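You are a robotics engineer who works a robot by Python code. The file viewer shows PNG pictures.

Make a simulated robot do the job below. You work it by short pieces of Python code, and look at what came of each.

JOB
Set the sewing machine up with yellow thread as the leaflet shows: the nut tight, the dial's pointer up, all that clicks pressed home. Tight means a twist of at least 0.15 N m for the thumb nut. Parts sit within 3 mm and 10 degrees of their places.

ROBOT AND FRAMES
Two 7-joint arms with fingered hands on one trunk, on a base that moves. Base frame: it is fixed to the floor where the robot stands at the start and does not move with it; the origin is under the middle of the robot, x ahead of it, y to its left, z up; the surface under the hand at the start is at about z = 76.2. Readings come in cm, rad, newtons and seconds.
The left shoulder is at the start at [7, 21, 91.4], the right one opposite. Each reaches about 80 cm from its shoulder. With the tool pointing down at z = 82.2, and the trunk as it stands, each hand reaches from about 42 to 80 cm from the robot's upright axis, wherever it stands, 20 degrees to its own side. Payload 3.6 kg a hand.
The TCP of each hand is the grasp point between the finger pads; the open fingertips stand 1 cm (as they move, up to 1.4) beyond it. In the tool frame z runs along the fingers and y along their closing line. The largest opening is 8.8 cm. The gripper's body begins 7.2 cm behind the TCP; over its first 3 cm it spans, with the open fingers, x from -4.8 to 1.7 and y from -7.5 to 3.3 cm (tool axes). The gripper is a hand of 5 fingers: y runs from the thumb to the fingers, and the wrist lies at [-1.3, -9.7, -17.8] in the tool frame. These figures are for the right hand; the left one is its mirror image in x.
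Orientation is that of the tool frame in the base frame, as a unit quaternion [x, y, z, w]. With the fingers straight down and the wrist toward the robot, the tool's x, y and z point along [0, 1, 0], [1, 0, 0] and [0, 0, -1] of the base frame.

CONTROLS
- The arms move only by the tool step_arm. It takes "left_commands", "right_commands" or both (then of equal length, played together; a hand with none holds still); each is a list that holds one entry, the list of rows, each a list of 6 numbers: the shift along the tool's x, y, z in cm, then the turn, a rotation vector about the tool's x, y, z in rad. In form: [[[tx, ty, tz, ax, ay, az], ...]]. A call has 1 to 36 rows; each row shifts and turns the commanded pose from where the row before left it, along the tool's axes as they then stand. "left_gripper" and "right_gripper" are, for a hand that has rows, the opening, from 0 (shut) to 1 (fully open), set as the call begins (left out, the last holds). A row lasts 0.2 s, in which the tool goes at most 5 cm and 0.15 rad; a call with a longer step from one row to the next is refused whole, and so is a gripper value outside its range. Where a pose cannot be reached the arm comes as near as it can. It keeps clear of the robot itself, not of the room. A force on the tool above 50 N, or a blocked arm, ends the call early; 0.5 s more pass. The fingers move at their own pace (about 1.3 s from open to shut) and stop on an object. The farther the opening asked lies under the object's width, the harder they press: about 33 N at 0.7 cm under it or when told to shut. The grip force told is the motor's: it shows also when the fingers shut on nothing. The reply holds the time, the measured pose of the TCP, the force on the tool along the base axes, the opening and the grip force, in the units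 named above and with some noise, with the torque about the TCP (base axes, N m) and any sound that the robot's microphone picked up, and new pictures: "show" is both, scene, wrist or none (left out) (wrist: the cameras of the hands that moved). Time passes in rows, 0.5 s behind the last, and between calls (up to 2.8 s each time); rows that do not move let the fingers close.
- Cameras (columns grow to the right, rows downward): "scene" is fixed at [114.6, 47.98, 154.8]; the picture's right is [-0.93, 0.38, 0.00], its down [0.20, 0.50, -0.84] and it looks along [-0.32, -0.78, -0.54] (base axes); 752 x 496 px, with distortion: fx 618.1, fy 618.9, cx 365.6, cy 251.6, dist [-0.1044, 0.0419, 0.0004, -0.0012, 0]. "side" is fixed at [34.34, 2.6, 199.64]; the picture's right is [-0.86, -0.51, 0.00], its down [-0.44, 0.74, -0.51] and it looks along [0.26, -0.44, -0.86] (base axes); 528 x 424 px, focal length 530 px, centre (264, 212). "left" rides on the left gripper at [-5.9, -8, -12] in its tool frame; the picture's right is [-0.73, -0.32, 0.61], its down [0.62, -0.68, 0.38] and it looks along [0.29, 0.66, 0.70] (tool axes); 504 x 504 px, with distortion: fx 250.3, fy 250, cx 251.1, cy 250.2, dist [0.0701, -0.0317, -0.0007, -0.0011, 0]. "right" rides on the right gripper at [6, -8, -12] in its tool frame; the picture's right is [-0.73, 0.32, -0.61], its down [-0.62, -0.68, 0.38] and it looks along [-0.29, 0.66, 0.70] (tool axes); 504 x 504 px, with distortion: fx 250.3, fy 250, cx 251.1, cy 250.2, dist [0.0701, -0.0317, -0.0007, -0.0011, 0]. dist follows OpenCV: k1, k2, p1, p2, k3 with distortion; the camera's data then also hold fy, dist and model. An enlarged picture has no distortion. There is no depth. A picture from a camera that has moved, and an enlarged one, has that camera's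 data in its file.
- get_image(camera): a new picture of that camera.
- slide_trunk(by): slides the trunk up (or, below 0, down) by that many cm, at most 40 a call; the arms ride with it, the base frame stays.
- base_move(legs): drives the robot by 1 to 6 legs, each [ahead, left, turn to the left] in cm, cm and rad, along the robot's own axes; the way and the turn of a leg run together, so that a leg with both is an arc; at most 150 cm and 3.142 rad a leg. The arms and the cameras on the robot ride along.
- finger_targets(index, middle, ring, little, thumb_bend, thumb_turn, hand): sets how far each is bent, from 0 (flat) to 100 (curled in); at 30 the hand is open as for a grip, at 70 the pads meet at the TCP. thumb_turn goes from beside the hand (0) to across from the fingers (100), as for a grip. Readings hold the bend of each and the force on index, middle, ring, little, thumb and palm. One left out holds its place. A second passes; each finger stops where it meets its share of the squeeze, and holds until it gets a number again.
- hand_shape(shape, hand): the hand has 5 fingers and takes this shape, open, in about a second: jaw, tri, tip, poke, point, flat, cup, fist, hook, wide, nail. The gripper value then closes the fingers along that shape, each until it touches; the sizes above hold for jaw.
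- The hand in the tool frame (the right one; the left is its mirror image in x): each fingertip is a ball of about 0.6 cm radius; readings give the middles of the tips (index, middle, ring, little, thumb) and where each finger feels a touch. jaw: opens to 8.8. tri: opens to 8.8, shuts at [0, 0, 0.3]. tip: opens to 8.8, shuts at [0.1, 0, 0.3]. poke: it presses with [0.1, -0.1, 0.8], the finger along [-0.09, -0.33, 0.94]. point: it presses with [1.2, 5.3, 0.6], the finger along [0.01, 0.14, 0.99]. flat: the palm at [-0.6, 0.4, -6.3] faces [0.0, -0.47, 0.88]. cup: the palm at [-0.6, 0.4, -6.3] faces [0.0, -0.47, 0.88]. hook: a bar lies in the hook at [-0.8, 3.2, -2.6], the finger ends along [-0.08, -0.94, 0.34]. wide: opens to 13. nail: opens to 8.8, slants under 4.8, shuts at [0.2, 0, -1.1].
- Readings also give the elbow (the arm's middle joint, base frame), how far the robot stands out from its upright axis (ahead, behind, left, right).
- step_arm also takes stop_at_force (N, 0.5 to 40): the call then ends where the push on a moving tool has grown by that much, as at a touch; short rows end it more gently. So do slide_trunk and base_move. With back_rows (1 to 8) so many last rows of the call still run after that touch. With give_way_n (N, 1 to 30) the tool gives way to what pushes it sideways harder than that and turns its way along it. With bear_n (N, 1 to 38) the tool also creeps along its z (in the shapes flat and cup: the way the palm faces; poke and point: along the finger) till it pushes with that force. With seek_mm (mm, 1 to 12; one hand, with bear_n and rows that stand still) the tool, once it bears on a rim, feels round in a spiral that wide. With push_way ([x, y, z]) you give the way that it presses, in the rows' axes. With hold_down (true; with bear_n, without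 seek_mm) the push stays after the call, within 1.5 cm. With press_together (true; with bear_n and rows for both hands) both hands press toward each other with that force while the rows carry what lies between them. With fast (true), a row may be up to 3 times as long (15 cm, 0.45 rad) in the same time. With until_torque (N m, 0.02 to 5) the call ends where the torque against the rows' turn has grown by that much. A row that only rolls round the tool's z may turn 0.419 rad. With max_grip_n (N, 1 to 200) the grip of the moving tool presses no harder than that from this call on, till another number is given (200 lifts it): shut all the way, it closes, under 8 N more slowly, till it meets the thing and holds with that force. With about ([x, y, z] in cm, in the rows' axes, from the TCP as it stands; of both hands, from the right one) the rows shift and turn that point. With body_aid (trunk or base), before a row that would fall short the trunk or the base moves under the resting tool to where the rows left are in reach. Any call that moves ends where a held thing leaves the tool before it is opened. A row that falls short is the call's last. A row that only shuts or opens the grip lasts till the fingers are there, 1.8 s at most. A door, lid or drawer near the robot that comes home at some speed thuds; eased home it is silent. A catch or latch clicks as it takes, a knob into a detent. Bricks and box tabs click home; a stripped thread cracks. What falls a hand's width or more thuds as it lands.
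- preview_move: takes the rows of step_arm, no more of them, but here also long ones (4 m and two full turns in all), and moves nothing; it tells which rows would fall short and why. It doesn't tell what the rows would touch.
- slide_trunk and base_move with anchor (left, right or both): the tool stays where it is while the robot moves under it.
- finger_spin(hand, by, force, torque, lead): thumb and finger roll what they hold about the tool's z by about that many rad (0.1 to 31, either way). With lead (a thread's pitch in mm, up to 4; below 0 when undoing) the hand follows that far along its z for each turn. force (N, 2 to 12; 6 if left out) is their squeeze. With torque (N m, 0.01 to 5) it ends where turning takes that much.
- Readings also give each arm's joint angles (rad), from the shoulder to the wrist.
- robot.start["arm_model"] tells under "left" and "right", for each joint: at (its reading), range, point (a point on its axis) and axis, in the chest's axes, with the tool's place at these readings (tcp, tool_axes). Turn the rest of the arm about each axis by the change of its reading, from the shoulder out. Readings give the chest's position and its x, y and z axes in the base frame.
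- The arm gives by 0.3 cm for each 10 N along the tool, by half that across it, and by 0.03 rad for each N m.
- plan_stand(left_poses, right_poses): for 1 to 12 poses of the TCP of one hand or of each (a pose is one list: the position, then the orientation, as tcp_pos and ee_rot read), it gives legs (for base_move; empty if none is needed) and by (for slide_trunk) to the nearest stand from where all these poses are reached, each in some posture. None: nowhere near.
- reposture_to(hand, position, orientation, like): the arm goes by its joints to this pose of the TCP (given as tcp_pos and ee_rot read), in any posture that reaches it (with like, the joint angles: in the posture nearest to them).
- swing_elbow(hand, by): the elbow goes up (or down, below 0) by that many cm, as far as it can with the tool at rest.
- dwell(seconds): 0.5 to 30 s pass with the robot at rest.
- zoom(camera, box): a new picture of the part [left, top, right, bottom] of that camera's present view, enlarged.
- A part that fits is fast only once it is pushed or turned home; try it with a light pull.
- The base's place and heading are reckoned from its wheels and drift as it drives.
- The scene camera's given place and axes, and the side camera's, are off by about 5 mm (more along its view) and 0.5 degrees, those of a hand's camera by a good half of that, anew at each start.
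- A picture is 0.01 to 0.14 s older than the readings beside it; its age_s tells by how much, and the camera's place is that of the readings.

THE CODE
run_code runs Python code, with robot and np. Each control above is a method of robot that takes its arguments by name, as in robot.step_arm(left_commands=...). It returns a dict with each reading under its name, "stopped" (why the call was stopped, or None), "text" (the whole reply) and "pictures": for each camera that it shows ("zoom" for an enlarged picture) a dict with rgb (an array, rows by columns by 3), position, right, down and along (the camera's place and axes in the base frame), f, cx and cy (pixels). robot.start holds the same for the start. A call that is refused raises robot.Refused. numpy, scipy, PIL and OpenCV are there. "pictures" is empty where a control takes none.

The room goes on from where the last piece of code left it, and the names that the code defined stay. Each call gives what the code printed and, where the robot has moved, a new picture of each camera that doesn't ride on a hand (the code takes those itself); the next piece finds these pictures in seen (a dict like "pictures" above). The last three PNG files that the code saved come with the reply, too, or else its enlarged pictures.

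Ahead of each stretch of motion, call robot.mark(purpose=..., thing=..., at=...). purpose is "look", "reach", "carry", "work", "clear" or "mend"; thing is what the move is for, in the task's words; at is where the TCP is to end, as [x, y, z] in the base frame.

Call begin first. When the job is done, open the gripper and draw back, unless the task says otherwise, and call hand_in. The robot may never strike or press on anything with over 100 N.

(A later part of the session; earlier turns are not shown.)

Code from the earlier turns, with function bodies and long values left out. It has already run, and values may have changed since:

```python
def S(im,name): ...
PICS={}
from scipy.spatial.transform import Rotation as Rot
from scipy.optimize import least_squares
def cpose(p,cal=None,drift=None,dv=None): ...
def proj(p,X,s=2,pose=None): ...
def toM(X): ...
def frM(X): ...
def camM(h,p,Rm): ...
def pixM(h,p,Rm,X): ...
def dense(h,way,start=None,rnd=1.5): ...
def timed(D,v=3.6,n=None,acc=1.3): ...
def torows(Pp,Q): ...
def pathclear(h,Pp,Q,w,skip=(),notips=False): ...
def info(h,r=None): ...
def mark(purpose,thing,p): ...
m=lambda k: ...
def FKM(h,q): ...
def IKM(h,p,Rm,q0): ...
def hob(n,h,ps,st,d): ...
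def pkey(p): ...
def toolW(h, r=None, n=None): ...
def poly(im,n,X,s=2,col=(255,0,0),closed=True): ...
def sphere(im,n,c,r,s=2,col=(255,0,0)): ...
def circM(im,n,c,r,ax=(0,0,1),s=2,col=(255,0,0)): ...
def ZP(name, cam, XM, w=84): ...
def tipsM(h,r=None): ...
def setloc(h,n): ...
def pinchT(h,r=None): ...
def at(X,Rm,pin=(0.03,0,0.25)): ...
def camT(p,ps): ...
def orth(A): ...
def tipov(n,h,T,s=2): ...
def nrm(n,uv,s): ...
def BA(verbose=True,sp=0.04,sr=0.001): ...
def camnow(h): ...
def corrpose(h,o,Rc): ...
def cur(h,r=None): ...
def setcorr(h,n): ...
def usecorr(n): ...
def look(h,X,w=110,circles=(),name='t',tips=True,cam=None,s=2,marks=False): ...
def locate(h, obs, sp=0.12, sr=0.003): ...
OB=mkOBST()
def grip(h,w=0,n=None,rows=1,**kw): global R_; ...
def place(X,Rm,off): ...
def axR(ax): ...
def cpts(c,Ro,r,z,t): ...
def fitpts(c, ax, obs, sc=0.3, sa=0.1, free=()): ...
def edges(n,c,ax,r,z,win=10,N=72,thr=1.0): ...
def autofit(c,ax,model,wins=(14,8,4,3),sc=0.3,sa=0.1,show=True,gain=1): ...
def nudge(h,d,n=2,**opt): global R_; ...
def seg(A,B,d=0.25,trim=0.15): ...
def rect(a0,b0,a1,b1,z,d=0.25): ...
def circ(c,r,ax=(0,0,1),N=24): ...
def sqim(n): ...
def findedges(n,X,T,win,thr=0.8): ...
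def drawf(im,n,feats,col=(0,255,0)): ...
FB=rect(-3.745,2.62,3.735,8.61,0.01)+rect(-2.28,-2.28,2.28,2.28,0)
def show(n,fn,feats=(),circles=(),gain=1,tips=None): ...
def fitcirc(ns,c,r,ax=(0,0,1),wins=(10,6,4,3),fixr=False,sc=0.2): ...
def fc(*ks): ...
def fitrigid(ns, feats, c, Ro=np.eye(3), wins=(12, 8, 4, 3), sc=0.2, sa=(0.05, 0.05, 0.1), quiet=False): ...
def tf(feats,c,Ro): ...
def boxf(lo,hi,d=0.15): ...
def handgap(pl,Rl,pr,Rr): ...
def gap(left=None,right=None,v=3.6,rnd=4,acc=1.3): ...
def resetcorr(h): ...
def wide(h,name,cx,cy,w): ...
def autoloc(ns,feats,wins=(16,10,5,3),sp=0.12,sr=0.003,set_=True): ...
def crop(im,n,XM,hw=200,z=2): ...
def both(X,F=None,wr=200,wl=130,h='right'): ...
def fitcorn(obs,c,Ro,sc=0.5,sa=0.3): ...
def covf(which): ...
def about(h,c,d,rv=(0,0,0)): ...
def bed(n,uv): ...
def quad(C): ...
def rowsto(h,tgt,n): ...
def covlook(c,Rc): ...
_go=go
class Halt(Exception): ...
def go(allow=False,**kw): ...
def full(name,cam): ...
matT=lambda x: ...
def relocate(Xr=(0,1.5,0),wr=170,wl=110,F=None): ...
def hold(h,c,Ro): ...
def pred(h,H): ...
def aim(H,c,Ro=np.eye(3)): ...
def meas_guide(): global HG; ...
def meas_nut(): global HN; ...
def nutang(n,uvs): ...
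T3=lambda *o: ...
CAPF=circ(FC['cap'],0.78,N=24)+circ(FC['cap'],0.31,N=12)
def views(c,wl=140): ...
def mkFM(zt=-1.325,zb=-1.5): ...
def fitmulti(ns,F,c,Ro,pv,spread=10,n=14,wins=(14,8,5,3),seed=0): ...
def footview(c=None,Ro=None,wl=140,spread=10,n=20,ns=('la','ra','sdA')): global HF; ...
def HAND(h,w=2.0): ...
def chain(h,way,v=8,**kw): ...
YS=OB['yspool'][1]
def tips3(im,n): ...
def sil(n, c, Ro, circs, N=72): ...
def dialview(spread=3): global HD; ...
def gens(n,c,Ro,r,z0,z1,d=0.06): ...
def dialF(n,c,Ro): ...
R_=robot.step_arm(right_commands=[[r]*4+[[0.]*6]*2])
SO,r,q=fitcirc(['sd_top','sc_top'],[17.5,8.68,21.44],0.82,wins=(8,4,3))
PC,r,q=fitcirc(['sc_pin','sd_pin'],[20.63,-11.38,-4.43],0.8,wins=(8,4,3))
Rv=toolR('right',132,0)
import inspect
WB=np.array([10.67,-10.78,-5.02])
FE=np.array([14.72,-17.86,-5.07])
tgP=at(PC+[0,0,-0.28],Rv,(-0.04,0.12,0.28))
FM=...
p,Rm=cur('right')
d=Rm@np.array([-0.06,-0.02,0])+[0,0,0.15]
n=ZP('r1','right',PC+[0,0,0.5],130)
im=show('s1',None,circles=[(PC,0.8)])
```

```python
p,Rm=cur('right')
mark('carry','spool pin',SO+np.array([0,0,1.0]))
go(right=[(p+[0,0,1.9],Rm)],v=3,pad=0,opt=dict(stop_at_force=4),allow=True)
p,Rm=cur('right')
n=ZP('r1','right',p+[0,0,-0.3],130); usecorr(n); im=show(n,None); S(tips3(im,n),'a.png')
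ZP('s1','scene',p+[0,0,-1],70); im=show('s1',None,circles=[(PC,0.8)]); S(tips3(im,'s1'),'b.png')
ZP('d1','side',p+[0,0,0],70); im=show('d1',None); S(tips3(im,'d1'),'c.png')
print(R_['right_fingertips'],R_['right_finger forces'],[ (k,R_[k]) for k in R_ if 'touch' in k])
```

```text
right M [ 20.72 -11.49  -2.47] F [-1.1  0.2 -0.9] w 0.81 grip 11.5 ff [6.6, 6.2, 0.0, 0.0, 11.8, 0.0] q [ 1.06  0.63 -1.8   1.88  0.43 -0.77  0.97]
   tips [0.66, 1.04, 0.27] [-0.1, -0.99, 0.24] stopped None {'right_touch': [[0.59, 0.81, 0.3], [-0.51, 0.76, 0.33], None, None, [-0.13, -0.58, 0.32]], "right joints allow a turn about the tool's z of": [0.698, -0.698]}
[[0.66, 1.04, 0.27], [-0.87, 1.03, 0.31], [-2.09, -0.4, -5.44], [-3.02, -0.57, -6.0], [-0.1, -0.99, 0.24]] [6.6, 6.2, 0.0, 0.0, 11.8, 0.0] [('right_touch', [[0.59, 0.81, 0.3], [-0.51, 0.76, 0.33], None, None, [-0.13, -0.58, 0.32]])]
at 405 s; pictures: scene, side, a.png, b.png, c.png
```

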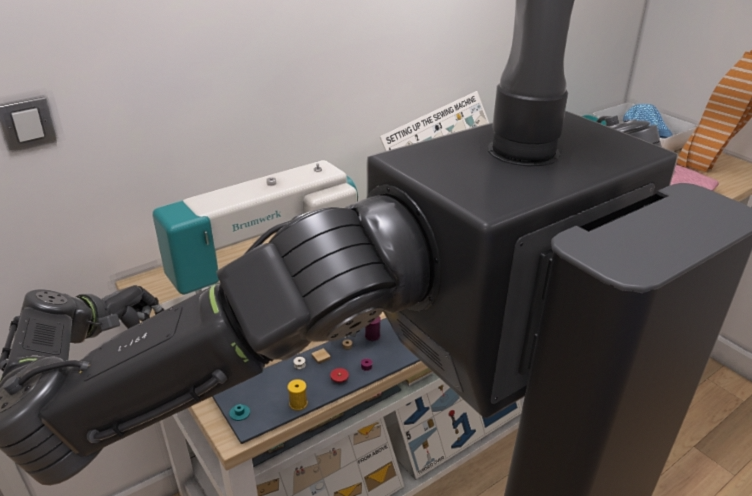

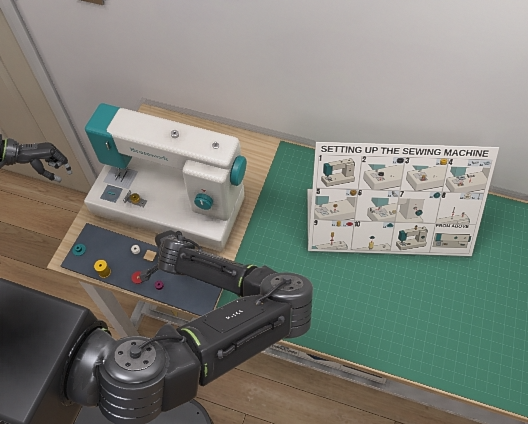

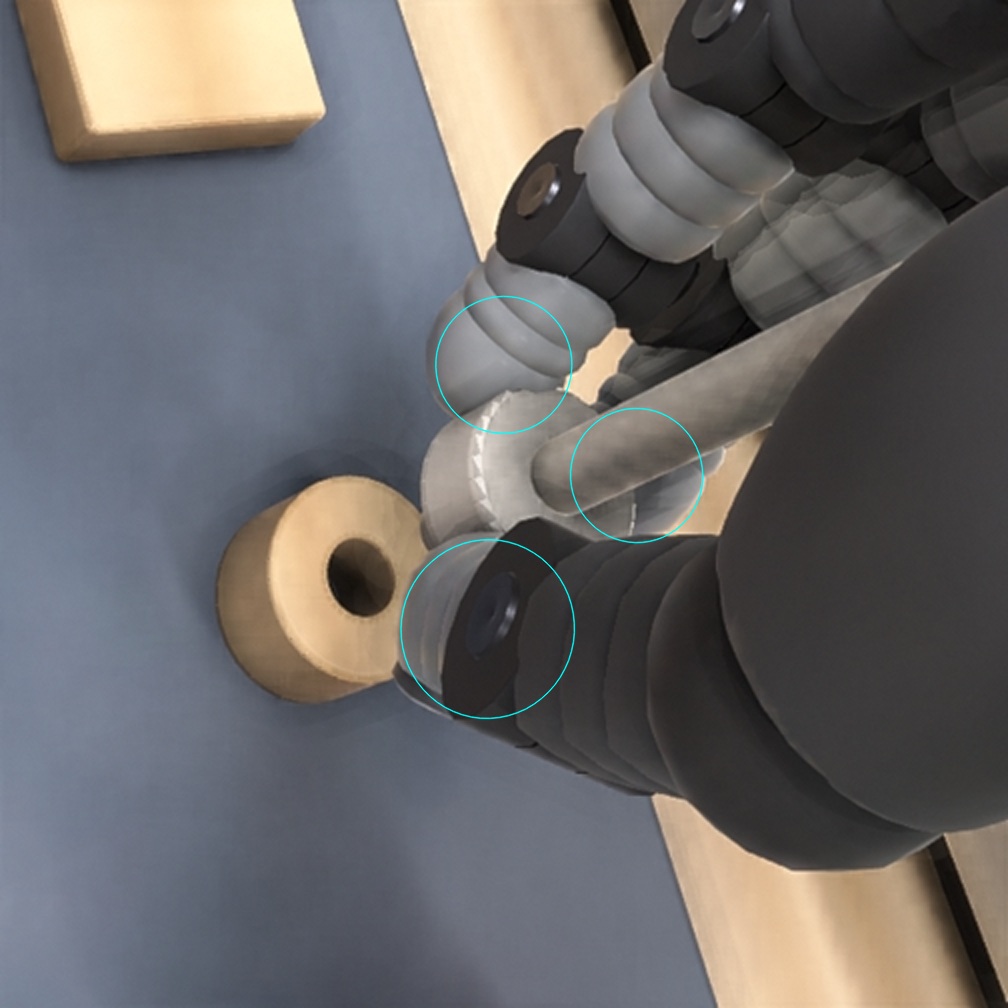

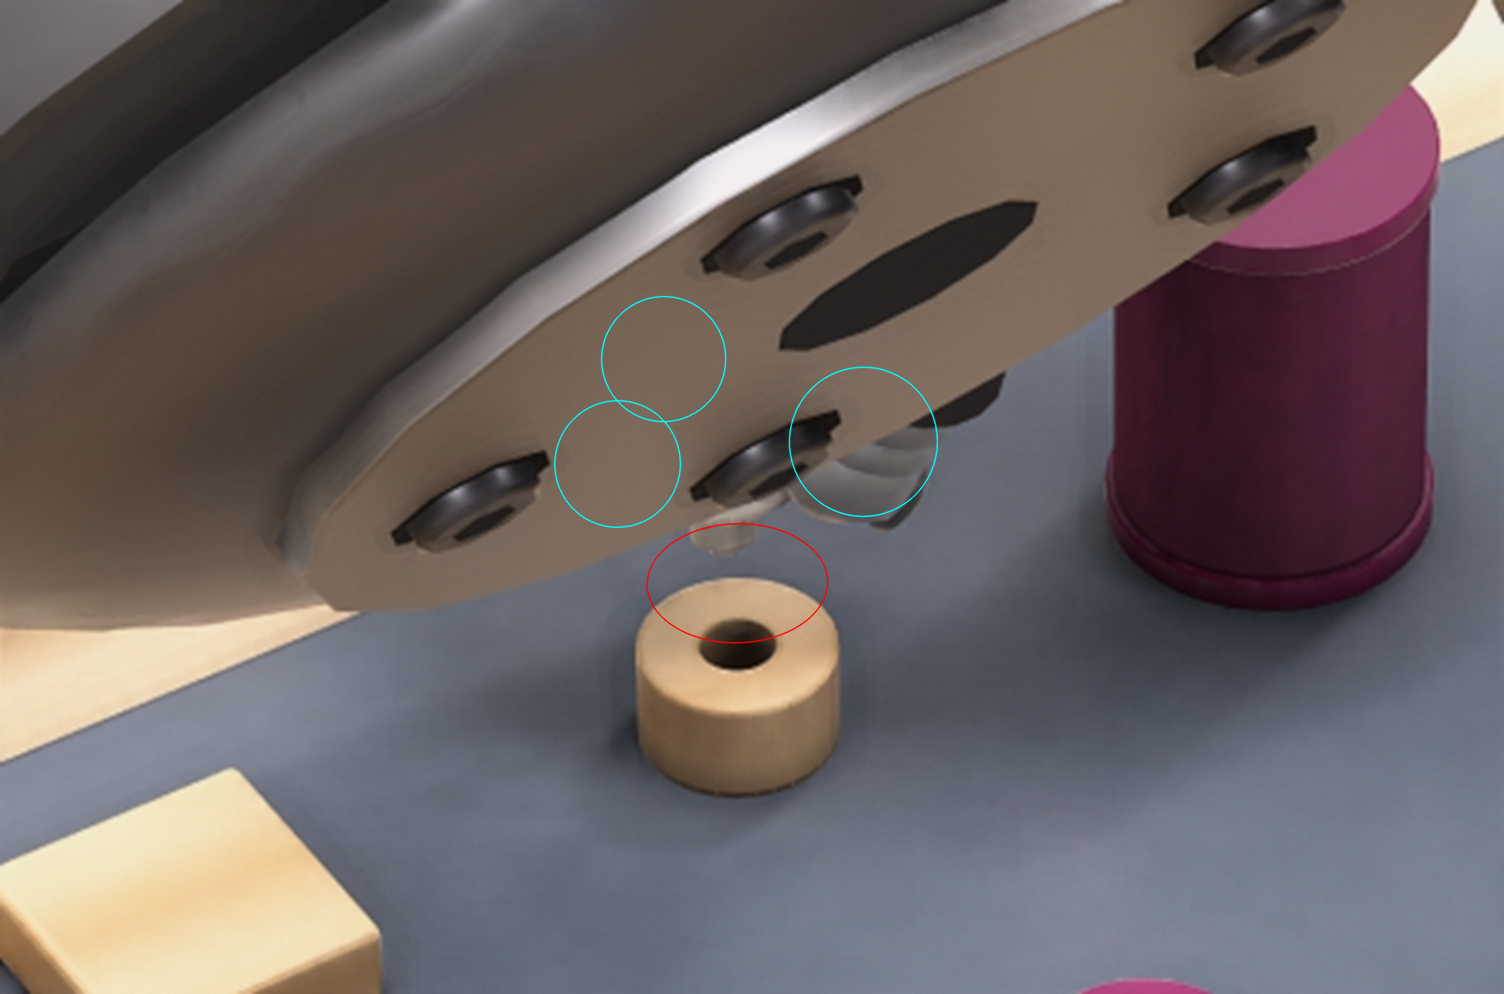

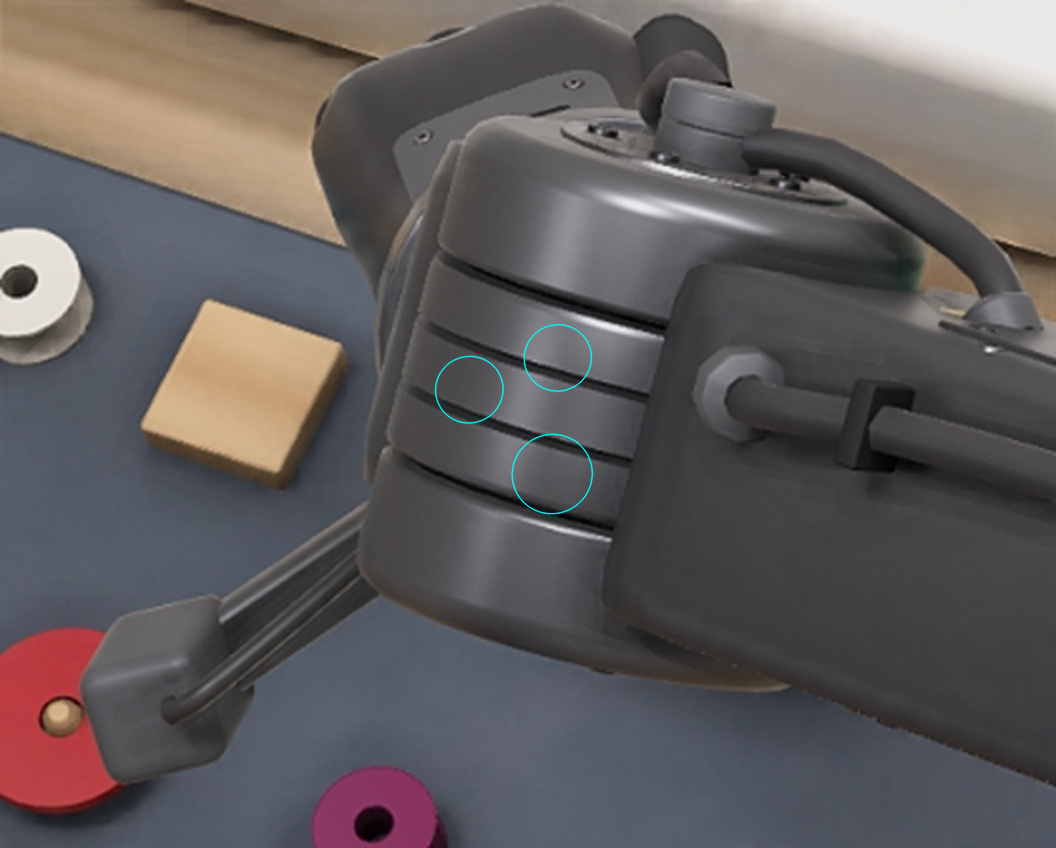

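```python
OB.pop('pin'); OB['pinbase']=('c',PC.copy(),0.9,-6.24,-5.19)
SO=np.array(SO); p,Rm=cur('right')
tgS=at(SO+[0,0,0.75+0.7+0.8],Rv,(-0.05,0.2,-0.1))
Wy=[(np.array([20.3,-11,8.]),Rv),(np.array([18.5,-4,25.]),Rv),(tgS[0]+[0,0,1.8],Rv),tgS]
go(right=Wy,rnd=5,v=12,dry=True)
print(tgS[0])
```

```text
right 12 rows [(1.37, 'socket', 'idist', 86), (1.85, 'pinbase', 'idist', 0), (2.3, 'arm', 'idist', 86)]
every row is in reach
right fingertips at the last pose, as now bent (base frame): [[92.8, -53.0, 106.3], [91.9, -54.2, 106.3], [90.0, -54.4, 112.0], [89.3, -55.1, 112.5], [90.7, -52.4, 106.4]]
[17.60090599  8.48811471 23.5693062 ]
at 405 s; pictures: scene, side
```

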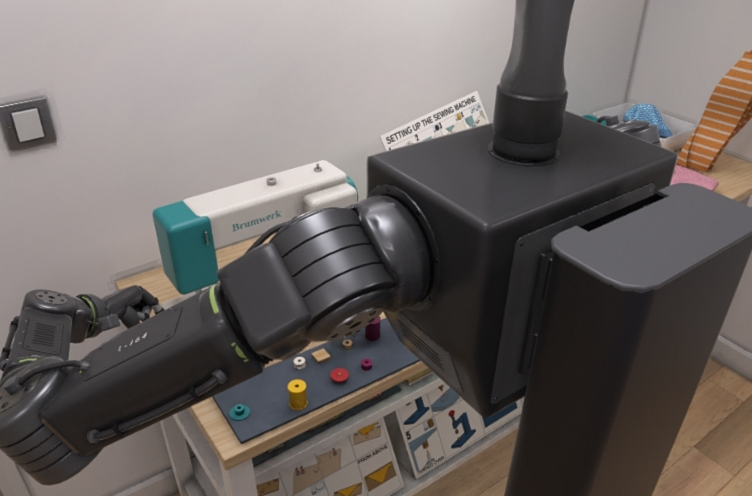

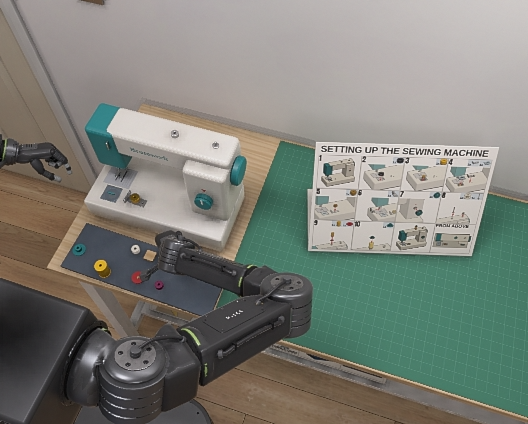

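```python
WT=np.array([27.535,8.675,22.0])
ZP('sSO','scene',SO+[0,0,1.0],60); ZP('dSO','side',SO+[0,0,1.0],50); ZP('sW','scene',WT,60); ZP('dW','side',WT,50)
mark('carry','spool pin',tgS[0])
go(right=Wy,rnd=5,v=8,pad=1)
p,Rm=cur('right')
n=ZP('r1','right',SO+[0,0,1.5],150); usecorr(n); im=show(n,None,circles=[(SO,0.9),(SO,0.32)]); S(tips3(im,n),'a.png')
ZP('s1','scene',SO+[0,0,3.0],90); im=show('s1',None,circles=[(SO,0.9),(SO,0.32)]); S(tips3(im,'s1'),'b.png')
show('sSO','c.png',circles=[(SO,0.9),(SO,0.32)])
print(R_['right_fingertips'],R_['right_finger forces'],[ (k,R_[k]) for k in R_ if 'touch' in k])
```

```text
Traceback (most recent call last):
  File "code171", line 4, in <module>
    go(right=Wy,rnd=5,v=8,pad=1)
    ~~^^^^^^^^^^^^^^^^^^^^^^^^^^
  File "code84", line 4, in go
    r=_go(**kw)
  File "code24", line 68, in go
    R_=robot.step_arm(**args,**opt)
Refused: row 5 steps farther than a row can; nothing moved
at 405 s; pictures: scene, side, 695_zoom.png, 696_zoom.png, 697_zoom.png
```

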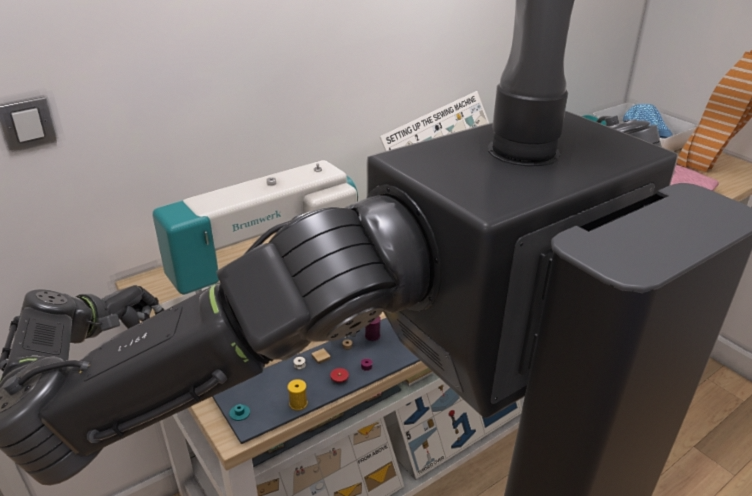

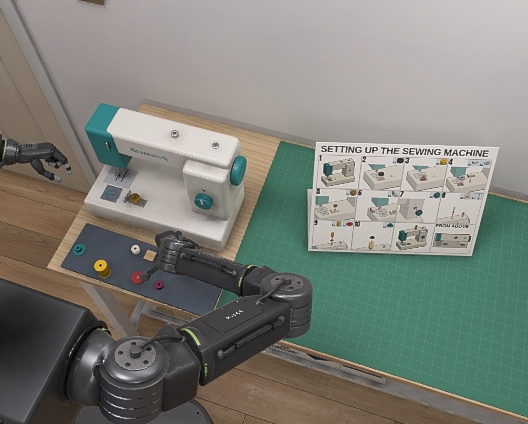

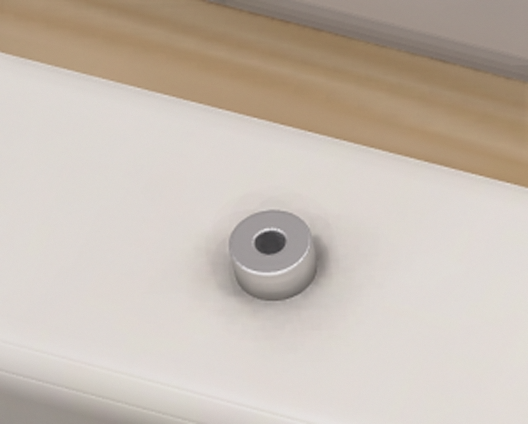

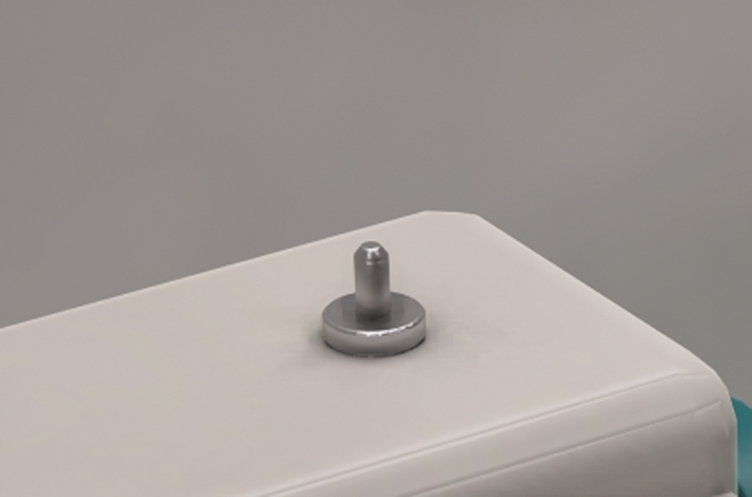

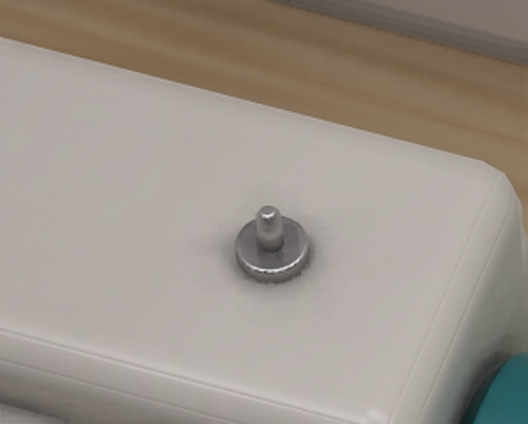

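```python
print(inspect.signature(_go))
go(right=Wy,rnd=5,v=3.6,acc=1.0,pad=1)
p,Rm=cur('right')
n=ZP('r1','right',SO+[0,0,1.5],150); usecorr(n); im=show(n,None,circles=[(SO,0.9),(SO,0.32)]); S(tips3(im,n),'a.png')
ZP('s1','scene',SO+[0,0,3.0],90); im=show('s1',None,circles=[(SO,0.9),(SO,0.32)]); S(tips3(im,'s1'),'b.png')
show('sSO','c.png',circles=[(SO,0.9),(SO,0.32)])
print(R_['right_fingertips'],R_['right_finger forces'],[ (k,R_[k]) for k in R_ if 'touch' in k])
```

```text
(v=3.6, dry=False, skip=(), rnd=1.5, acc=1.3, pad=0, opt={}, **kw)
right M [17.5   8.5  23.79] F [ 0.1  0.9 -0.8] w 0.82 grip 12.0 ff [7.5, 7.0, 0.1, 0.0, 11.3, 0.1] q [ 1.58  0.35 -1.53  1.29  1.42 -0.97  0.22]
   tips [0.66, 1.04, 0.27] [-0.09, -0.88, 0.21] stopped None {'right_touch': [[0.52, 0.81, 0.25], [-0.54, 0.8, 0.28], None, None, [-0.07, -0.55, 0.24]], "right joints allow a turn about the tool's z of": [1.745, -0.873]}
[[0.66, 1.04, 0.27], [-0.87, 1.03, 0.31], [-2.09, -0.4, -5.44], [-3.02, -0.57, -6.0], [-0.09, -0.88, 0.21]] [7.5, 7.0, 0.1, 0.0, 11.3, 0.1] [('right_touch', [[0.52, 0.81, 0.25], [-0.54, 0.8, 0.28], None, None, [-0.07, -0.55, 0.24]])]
at 409 s; pictures: scene, side, a.png, b.png, c.png
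```

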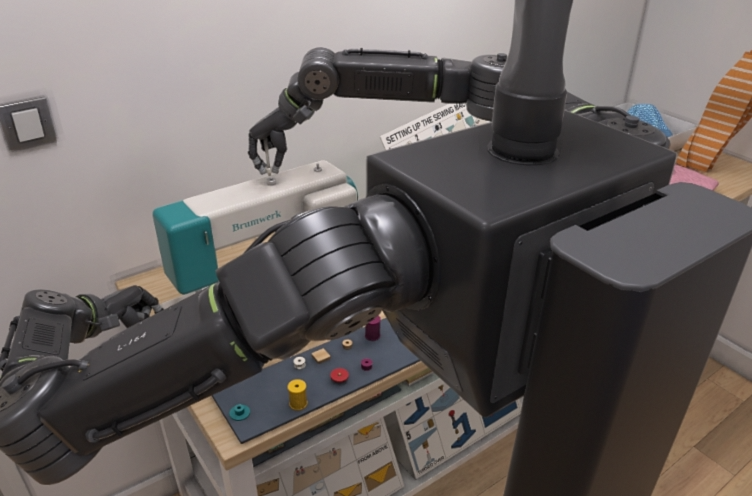

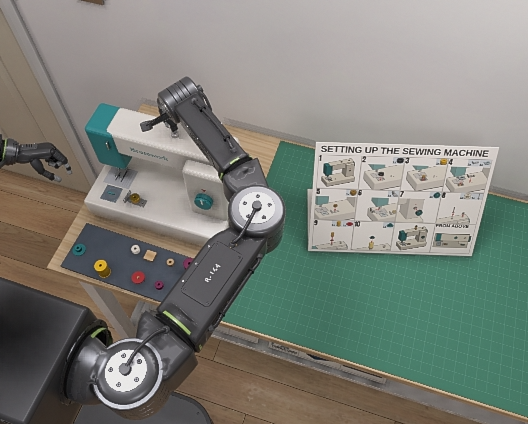

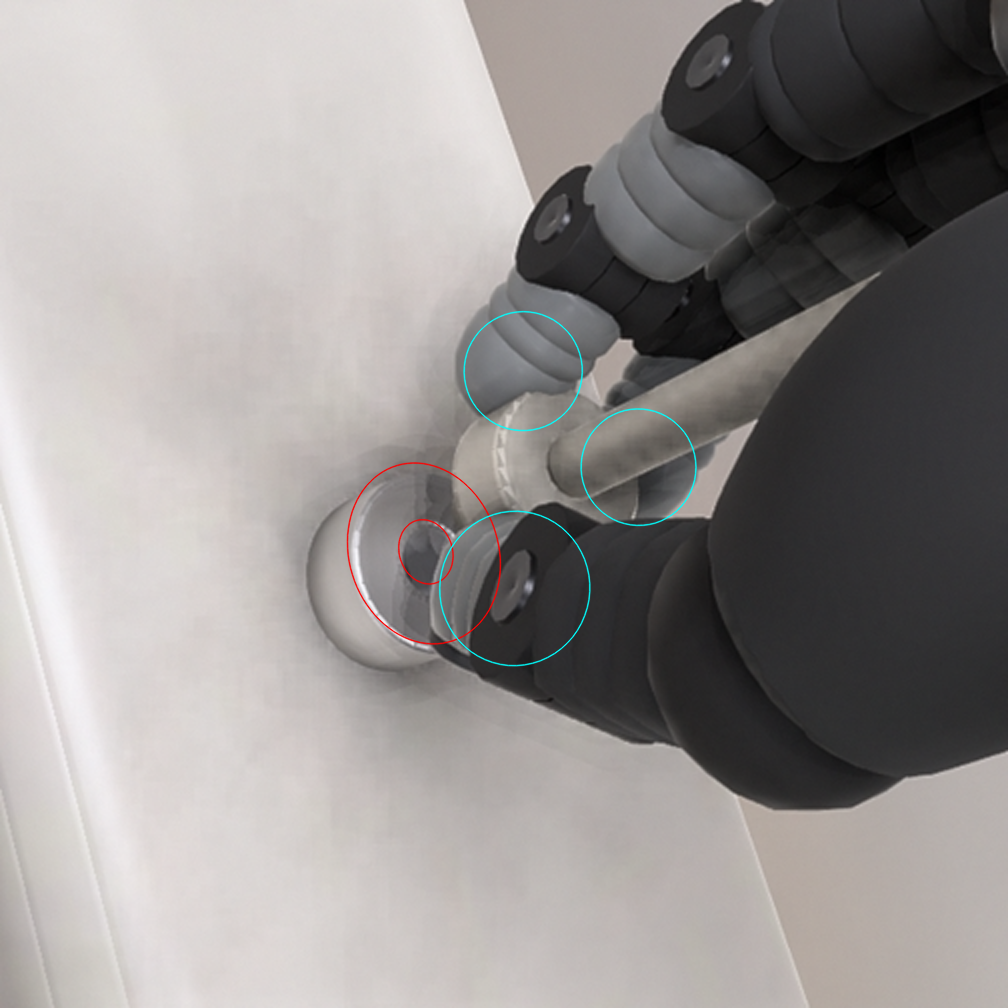

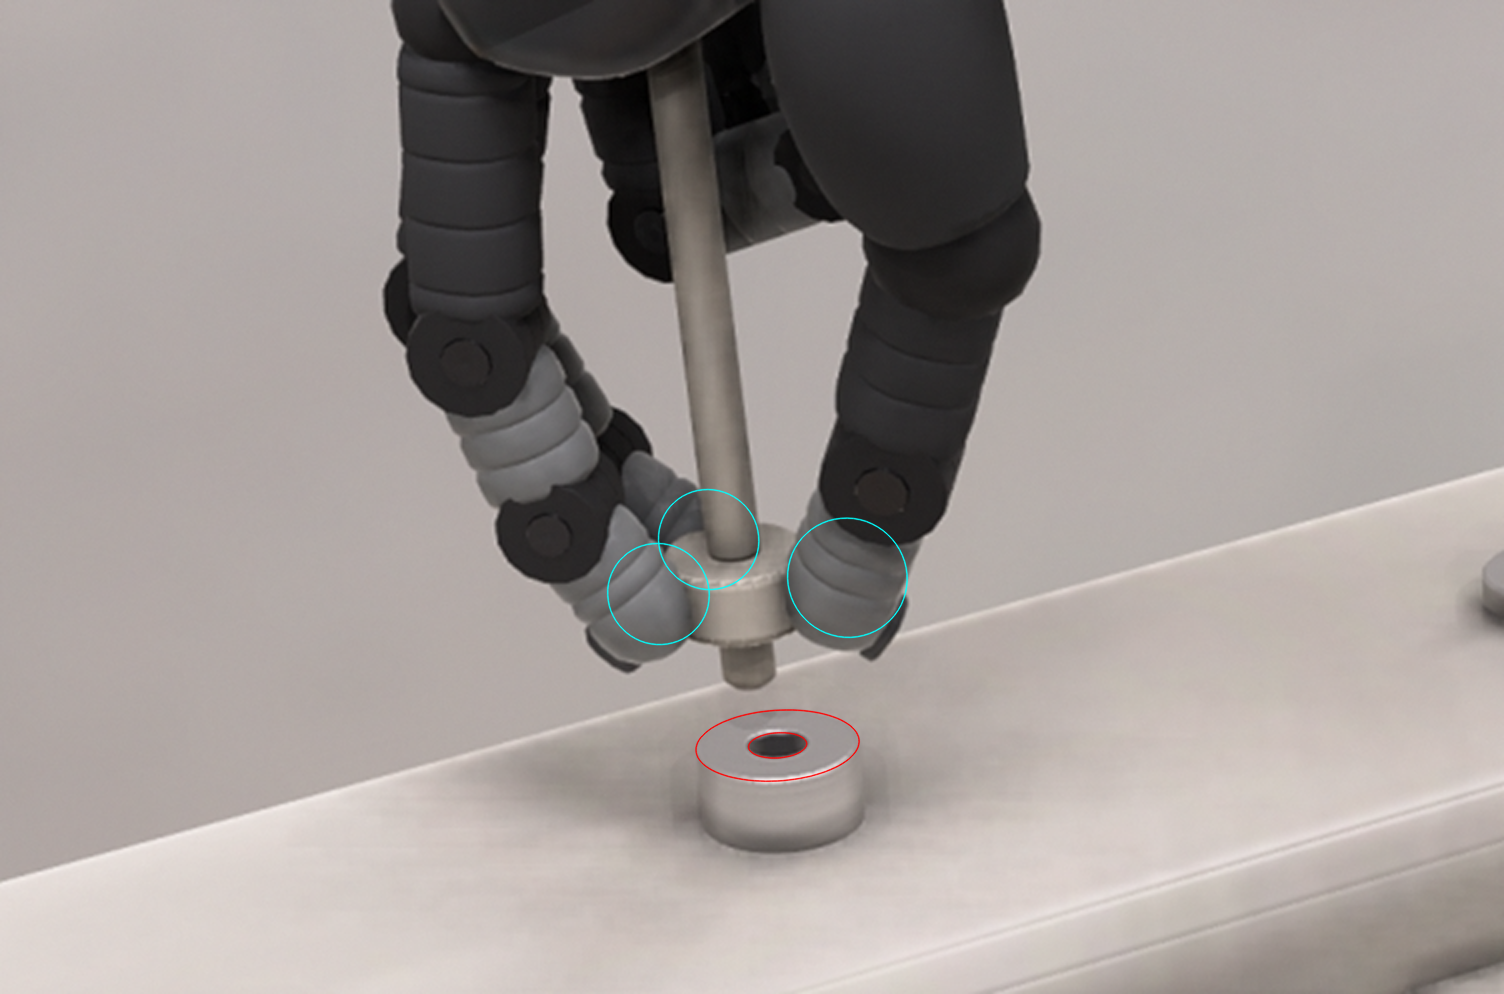

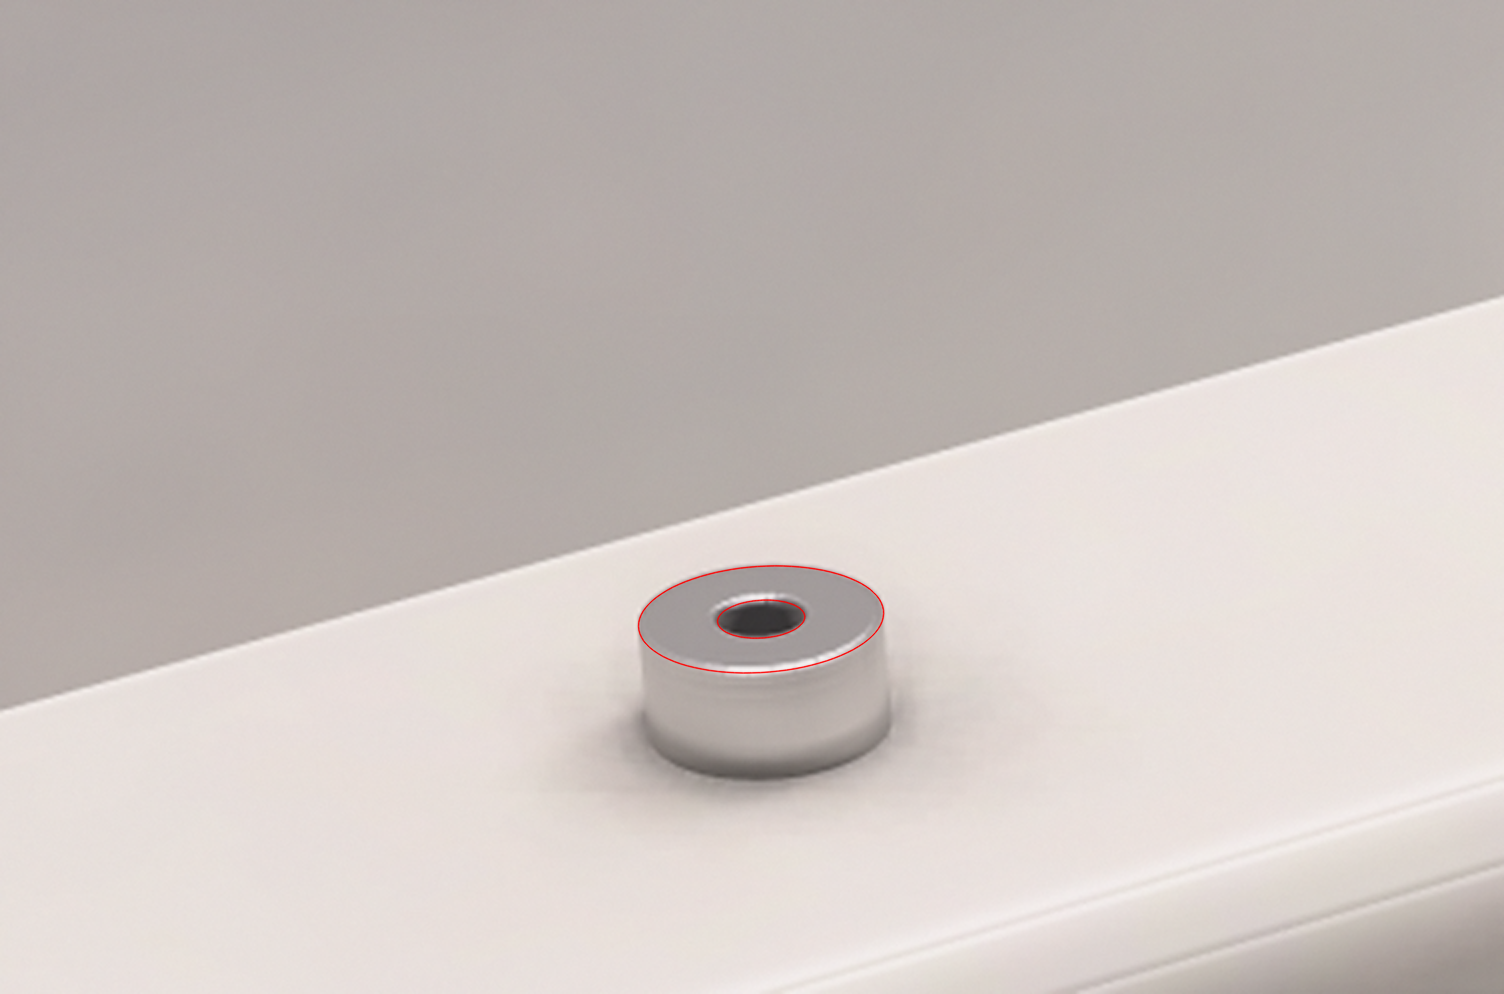

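```python
def camM(n): return toM(cpose(PICS[n])[0])
def cylfeat(n,c,ax,items):
    # returns local (radial vec in M, z) features for a body of revolution
    ax=ax/np.linalg.norm(ax); o=camM(n); X=[];T=[]
    v=o-c; v=v-ax*(v@ax); D=np.linalg.norm(v); e1=v/D; e2=np.cross(ax,e1)
    for it in items:
        if it[0]=='g':
            _,r,z0,z1=it[:4]; sides=it[4] if len(it)>4 else (1,-1); ph=np.arccos(r/D)
            for s_ in sides:
                for z in np.arange(z0,z1+1e-6,0.06):
                    X.append(r*(np.cos(ph)*e1+s_*np.sin(ph)*e2)+z*ax); T.append(ax)
        else:
            _,r,z,a0,a1=it
            for a in np.radians(np.arange(a0,a1,max(3,5/r))):
                X.append(r*(np.cos(a)*e1+np.sin(a)*e2)+z*ax); T.append(-np.sin(a)*e1+np.cos(a)*e2)
    return np.array(X),np.array(T)
def cylfit(model,c,ax,wins=(12,8,5,3),sc=0.4,sa=0.15,fixax=False):
    c=np.array(c,float); ax=np.array(ax,float); ax/=np.linalg.norm(ax)
    for w in wins:
        E={}
        for n,items in model.items():
            X,T=cylfeat(n,c,ax,items); E[n]=(X,)+tuple(findedges(n,c+X,T,w))
        u=np.cross(ax,[1,0,0]); u/=np.linalg.norm(u); v=np.cross(ax,u)
        def f(x):
            Q_=Rot.from_rotvec(x[3]*u+x[4]*v).as_matrix(); res=[x[:3]/sc,x[3:]/(1e-4 if fixax else sa)]
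            for n,(X,ok,Q,Nn) in E.items():
                if ok.sum(): res.append(((proj(n,frM(c+x[:3]+X[ok]@Q_.T)).reshape(-1,2)-Q[ok])*Nn[ok]).sum(1)/1.5)
            return np.concatenate(res)
        s=least_squares(f,np.zeros(5),loss='cauchy',f_scale=max(0.7,w/6),x_scale=[.1,.1,.1,.02,.02])
        c=c+s.x[:3]; ax=Rot.from_rotvec(s.x[3]*u+s.x[4]*v).apply(ax)
    print('c',c.round(3),'ax',ax.round(3),'tilt',np.degrees(np.arccos(ax[2])).round(1),'inl',int((abs(s.fun[5:])<1).sum()),'/',len(s.fun)-5)
    return c,ax
def cylshow(model,c,ax,extra=(),fns=('a.png','b.png','c.png'),gain=1):
    for (n,items),fn in zip(model.items(),fns):
        X,T=cylfeat(n,np.array(c),np.array(ax,float),items); show(n,fn,feats=list(zip(c+X,T)),circles=extra,gain=gain)
n=ZP('r1','right',SO+[0,0,1.5],120); usecorr(n)
wide('r2','right',252,252,504)
ZP('s1','scene',SO+[0,0,3.0],100); ZP('s2','scene',SO+[0,0,1.2],50); ZP('d1','side',SO+[0,0,1.5],50)
show('r1','a.png'); show('s2','b.png'); show('r2','c.png')
```

```text
Traceback (most recent call last):
  File "code173", line 36, in <module>
    n=ZP('r1','right',SO+[0,0,1.5],120); usecorr(n)
  File "code32", line 21, in ZP
    p,Rm=cur(cam); uv,_=pixM(cam,p,Rm,XM)
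                        ~~~~^^^^^^^^^^^^^
  File "code24", line 20, in pixM
    o,Rc=camM(h,p,Rm); Y=(np.array(X)-o)@Rc; return 251+250*Y[:2]/Y[2],Y[2]
         ~~~~^^^^^^^^
TypeError: camM() takes 1 positional argument but 3 were given
at 409 s; pictures: none, as the robot has not moved
```

```python
import linecache
L=linecache.getlines('code24'); print(''.join(L[10:24]))
```

```text
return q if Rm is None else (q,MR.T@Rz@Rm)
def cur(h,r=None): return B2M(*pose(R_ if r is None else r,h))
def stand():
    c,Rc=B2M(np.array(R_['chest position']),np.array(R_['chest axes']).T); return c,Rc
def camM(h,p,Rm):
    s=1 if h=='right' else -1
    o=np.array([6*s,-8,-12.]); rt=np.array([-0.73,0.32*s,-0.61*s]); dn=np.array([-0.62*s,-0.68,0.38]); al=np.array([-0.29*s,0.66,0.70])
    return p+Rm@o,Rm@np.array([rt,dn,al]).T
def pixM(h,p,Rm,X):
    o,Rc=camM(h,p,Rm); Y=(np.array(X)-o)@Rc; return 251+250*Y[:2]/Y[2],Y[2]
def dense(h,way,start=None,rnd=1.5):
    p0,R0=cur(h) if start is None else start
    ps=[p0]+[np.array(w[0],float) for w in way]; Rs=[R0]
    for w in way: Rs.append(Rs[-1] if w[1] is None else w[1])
at 409 s; pictures: none, as the robot has not moved
```

```python
exec(''.join(L[14:18]))
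def camo(n): return toM(cpose(PICS[n])[0])
src=inspect.getsource(cylfeat).replace('camM(n)','camo(n)'); exec(src)
n=ZP('r1','right',SO+[0,0,1.5],120); usecorr(n)
wide('r2','right',252,252,504)
ZP('s1','scene',SO+[0,0,3.0],100); ZP('s2','scene',SO+[0,0,1.2],50); ZP('d1','side',SO+[0,0,1.5],50)
show('r1','a.png'); show('s2','b.png'); show('r2','c.png')
```

```text
Traceback (most recent call last):
  File "code175", line 5, in <module>
    wide('r2','right',252,252,504)
    ~~~~^^^^^^^^^^^^^^^^^^^^^^^^^^
  File "code62", line 9, in wide
    ZZ(name,h,cx,cy,w); usecorr(name); return name
    ~~^^^^^^^^^^^^^^^^
  File "code10", line 28, in ZZ
    return reg(name,Z(cam,[round(cx-w/2),round(cy-h/2),round(cx+w/2),round(cy+h/2)]),cam)
                    ~^^^^^^^^^^^^^^^^^^^^^^^^^^^^^^^^^^^^^^^^^^^^^^^^^^^^^^^^^^^^^^^
  File "code2", line 3, in Z
    r=robot.zoom(camera=cam,box=[int(b) for b in box]); return r['pictures']['zoom']
Refused: no such camera
at 409 s; pictures: 705_zoom.png
```

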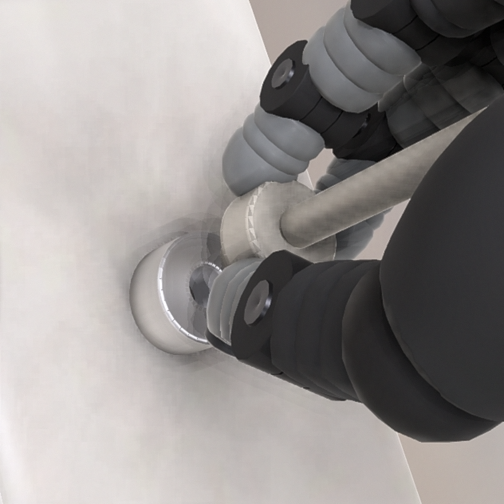

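```python
wide('right','r2',252,252,504)
ZP('s1','scene',SO+[0,0,3.0],100); ZP('s2','scene',SO+[0,0,1.2],50); ZP('d1','side',SO+[0,0,1.5],50)
show('d1','a.png'); show('s2','b.png'); show('r2','c.png')
```

```text
at 409 s; pictures: a.png, b.png, c.png
```

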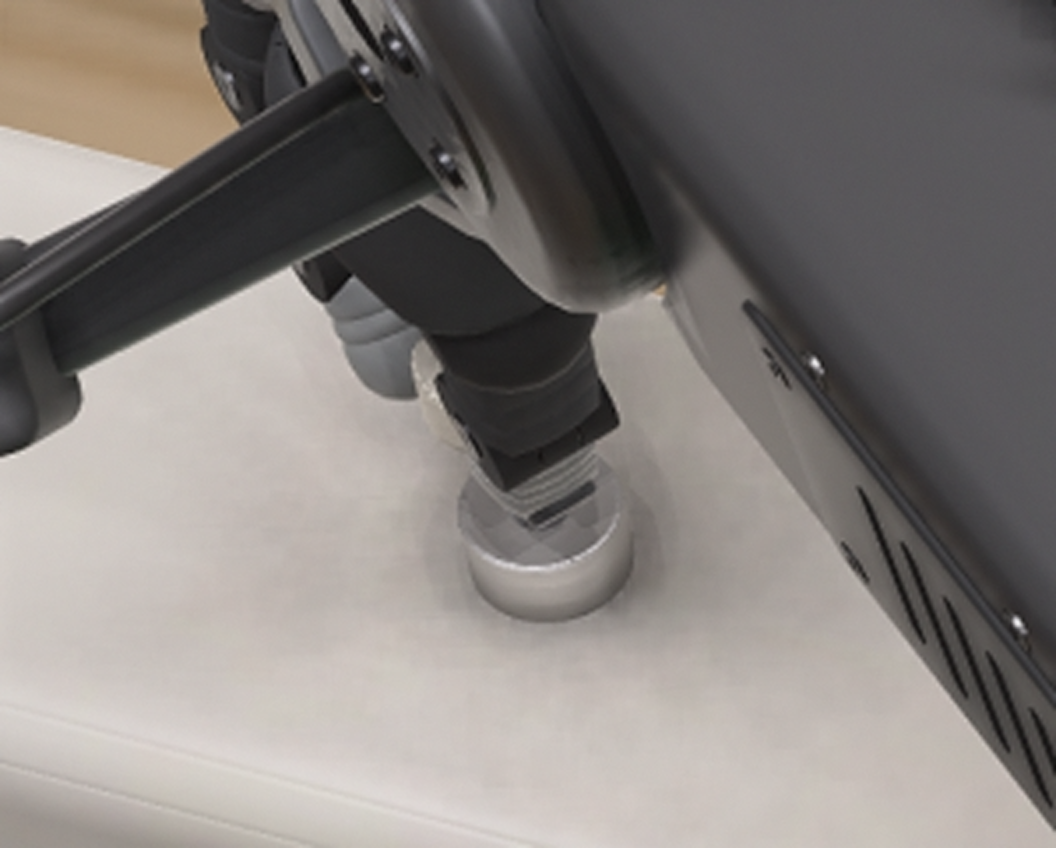

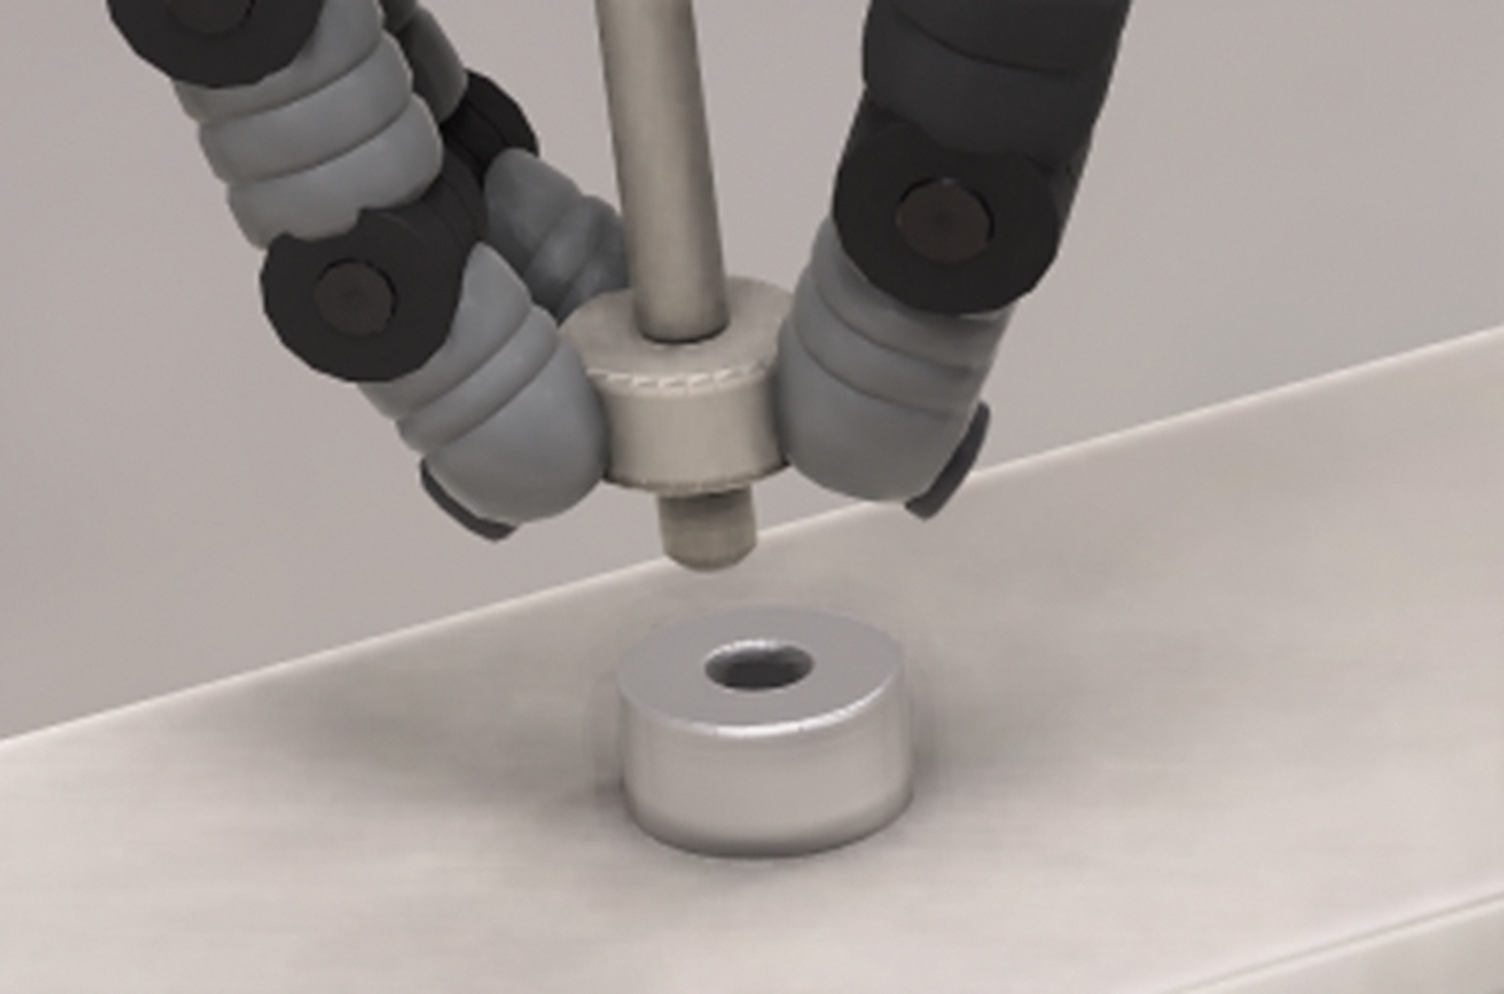

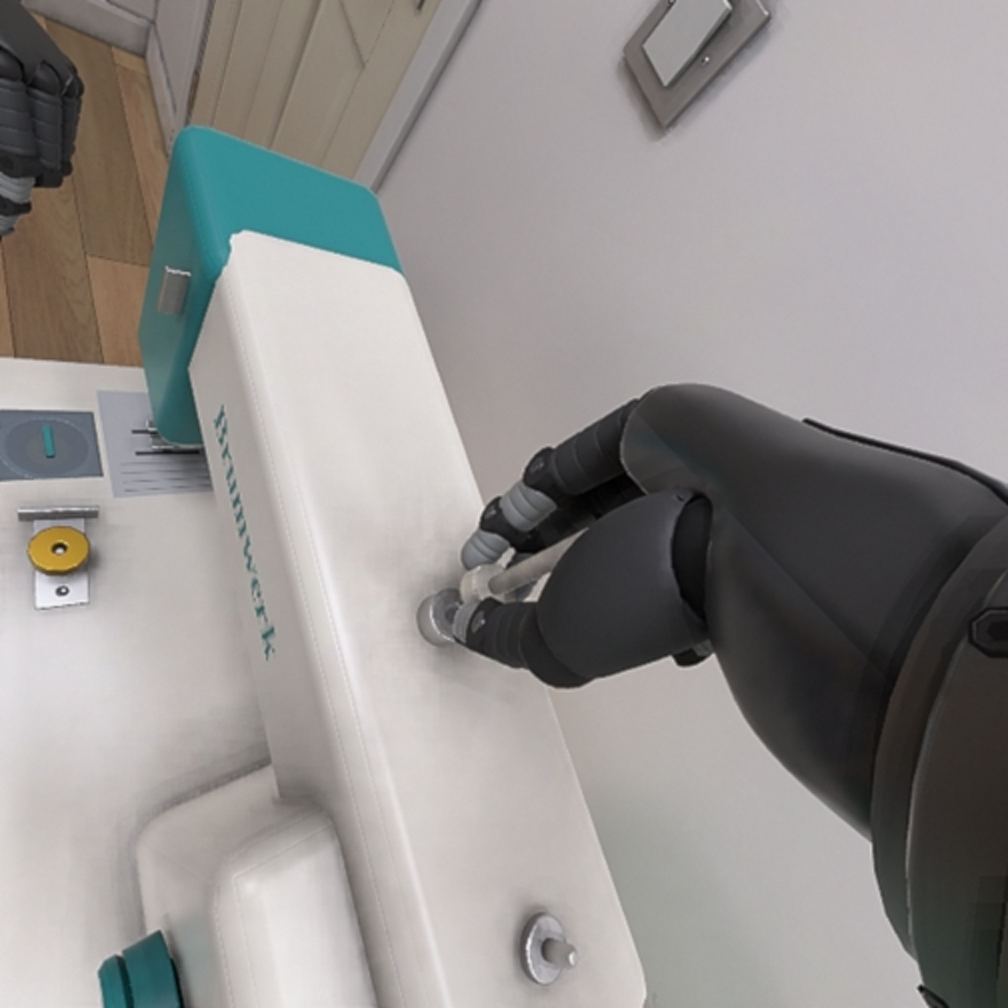

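```python
n=ZP('r3','right',WT,80); usecorr(n); n=ZP('r4','right',[0,3,0],90); usecorr(n)
Z1=np.array([0,0,1.])
def fz(n,c,items):
    X,T=cylfeat(n,np.array(c,float),Z1,items); return list(zip(np.array(c)+X,T))
WD=np.array([27.54,8.66,20.92])
FT=fz('r1',SO,[('c',0.9,-0.92,-70,70),('c',0.87,0,-80,60),('g',0.9,-0.8,-0.1)])+fz('r3',WD,[('c',0.78,-0.42,-70,70),('c',0.76,0,-130,130),('g',0.25,0.3,0.85)])
autoloc(['r1','r3','r4'],FT+list(FB))
show('r1','a.png',feats=FT); show('r3','b.png',feats=FT,circles=[(WT,0.13)]); show('r4','c.png',feats=FB)
```

```text
right located: inliers 143 / 164 of 333; corr right tcp shift [-0.117 -0.053  0.023] total [-0.12 -0.14 -0.11] [ 0.    0.07 -0.  ]
at 409 s; pictures: a.png, b.png, c.png
```

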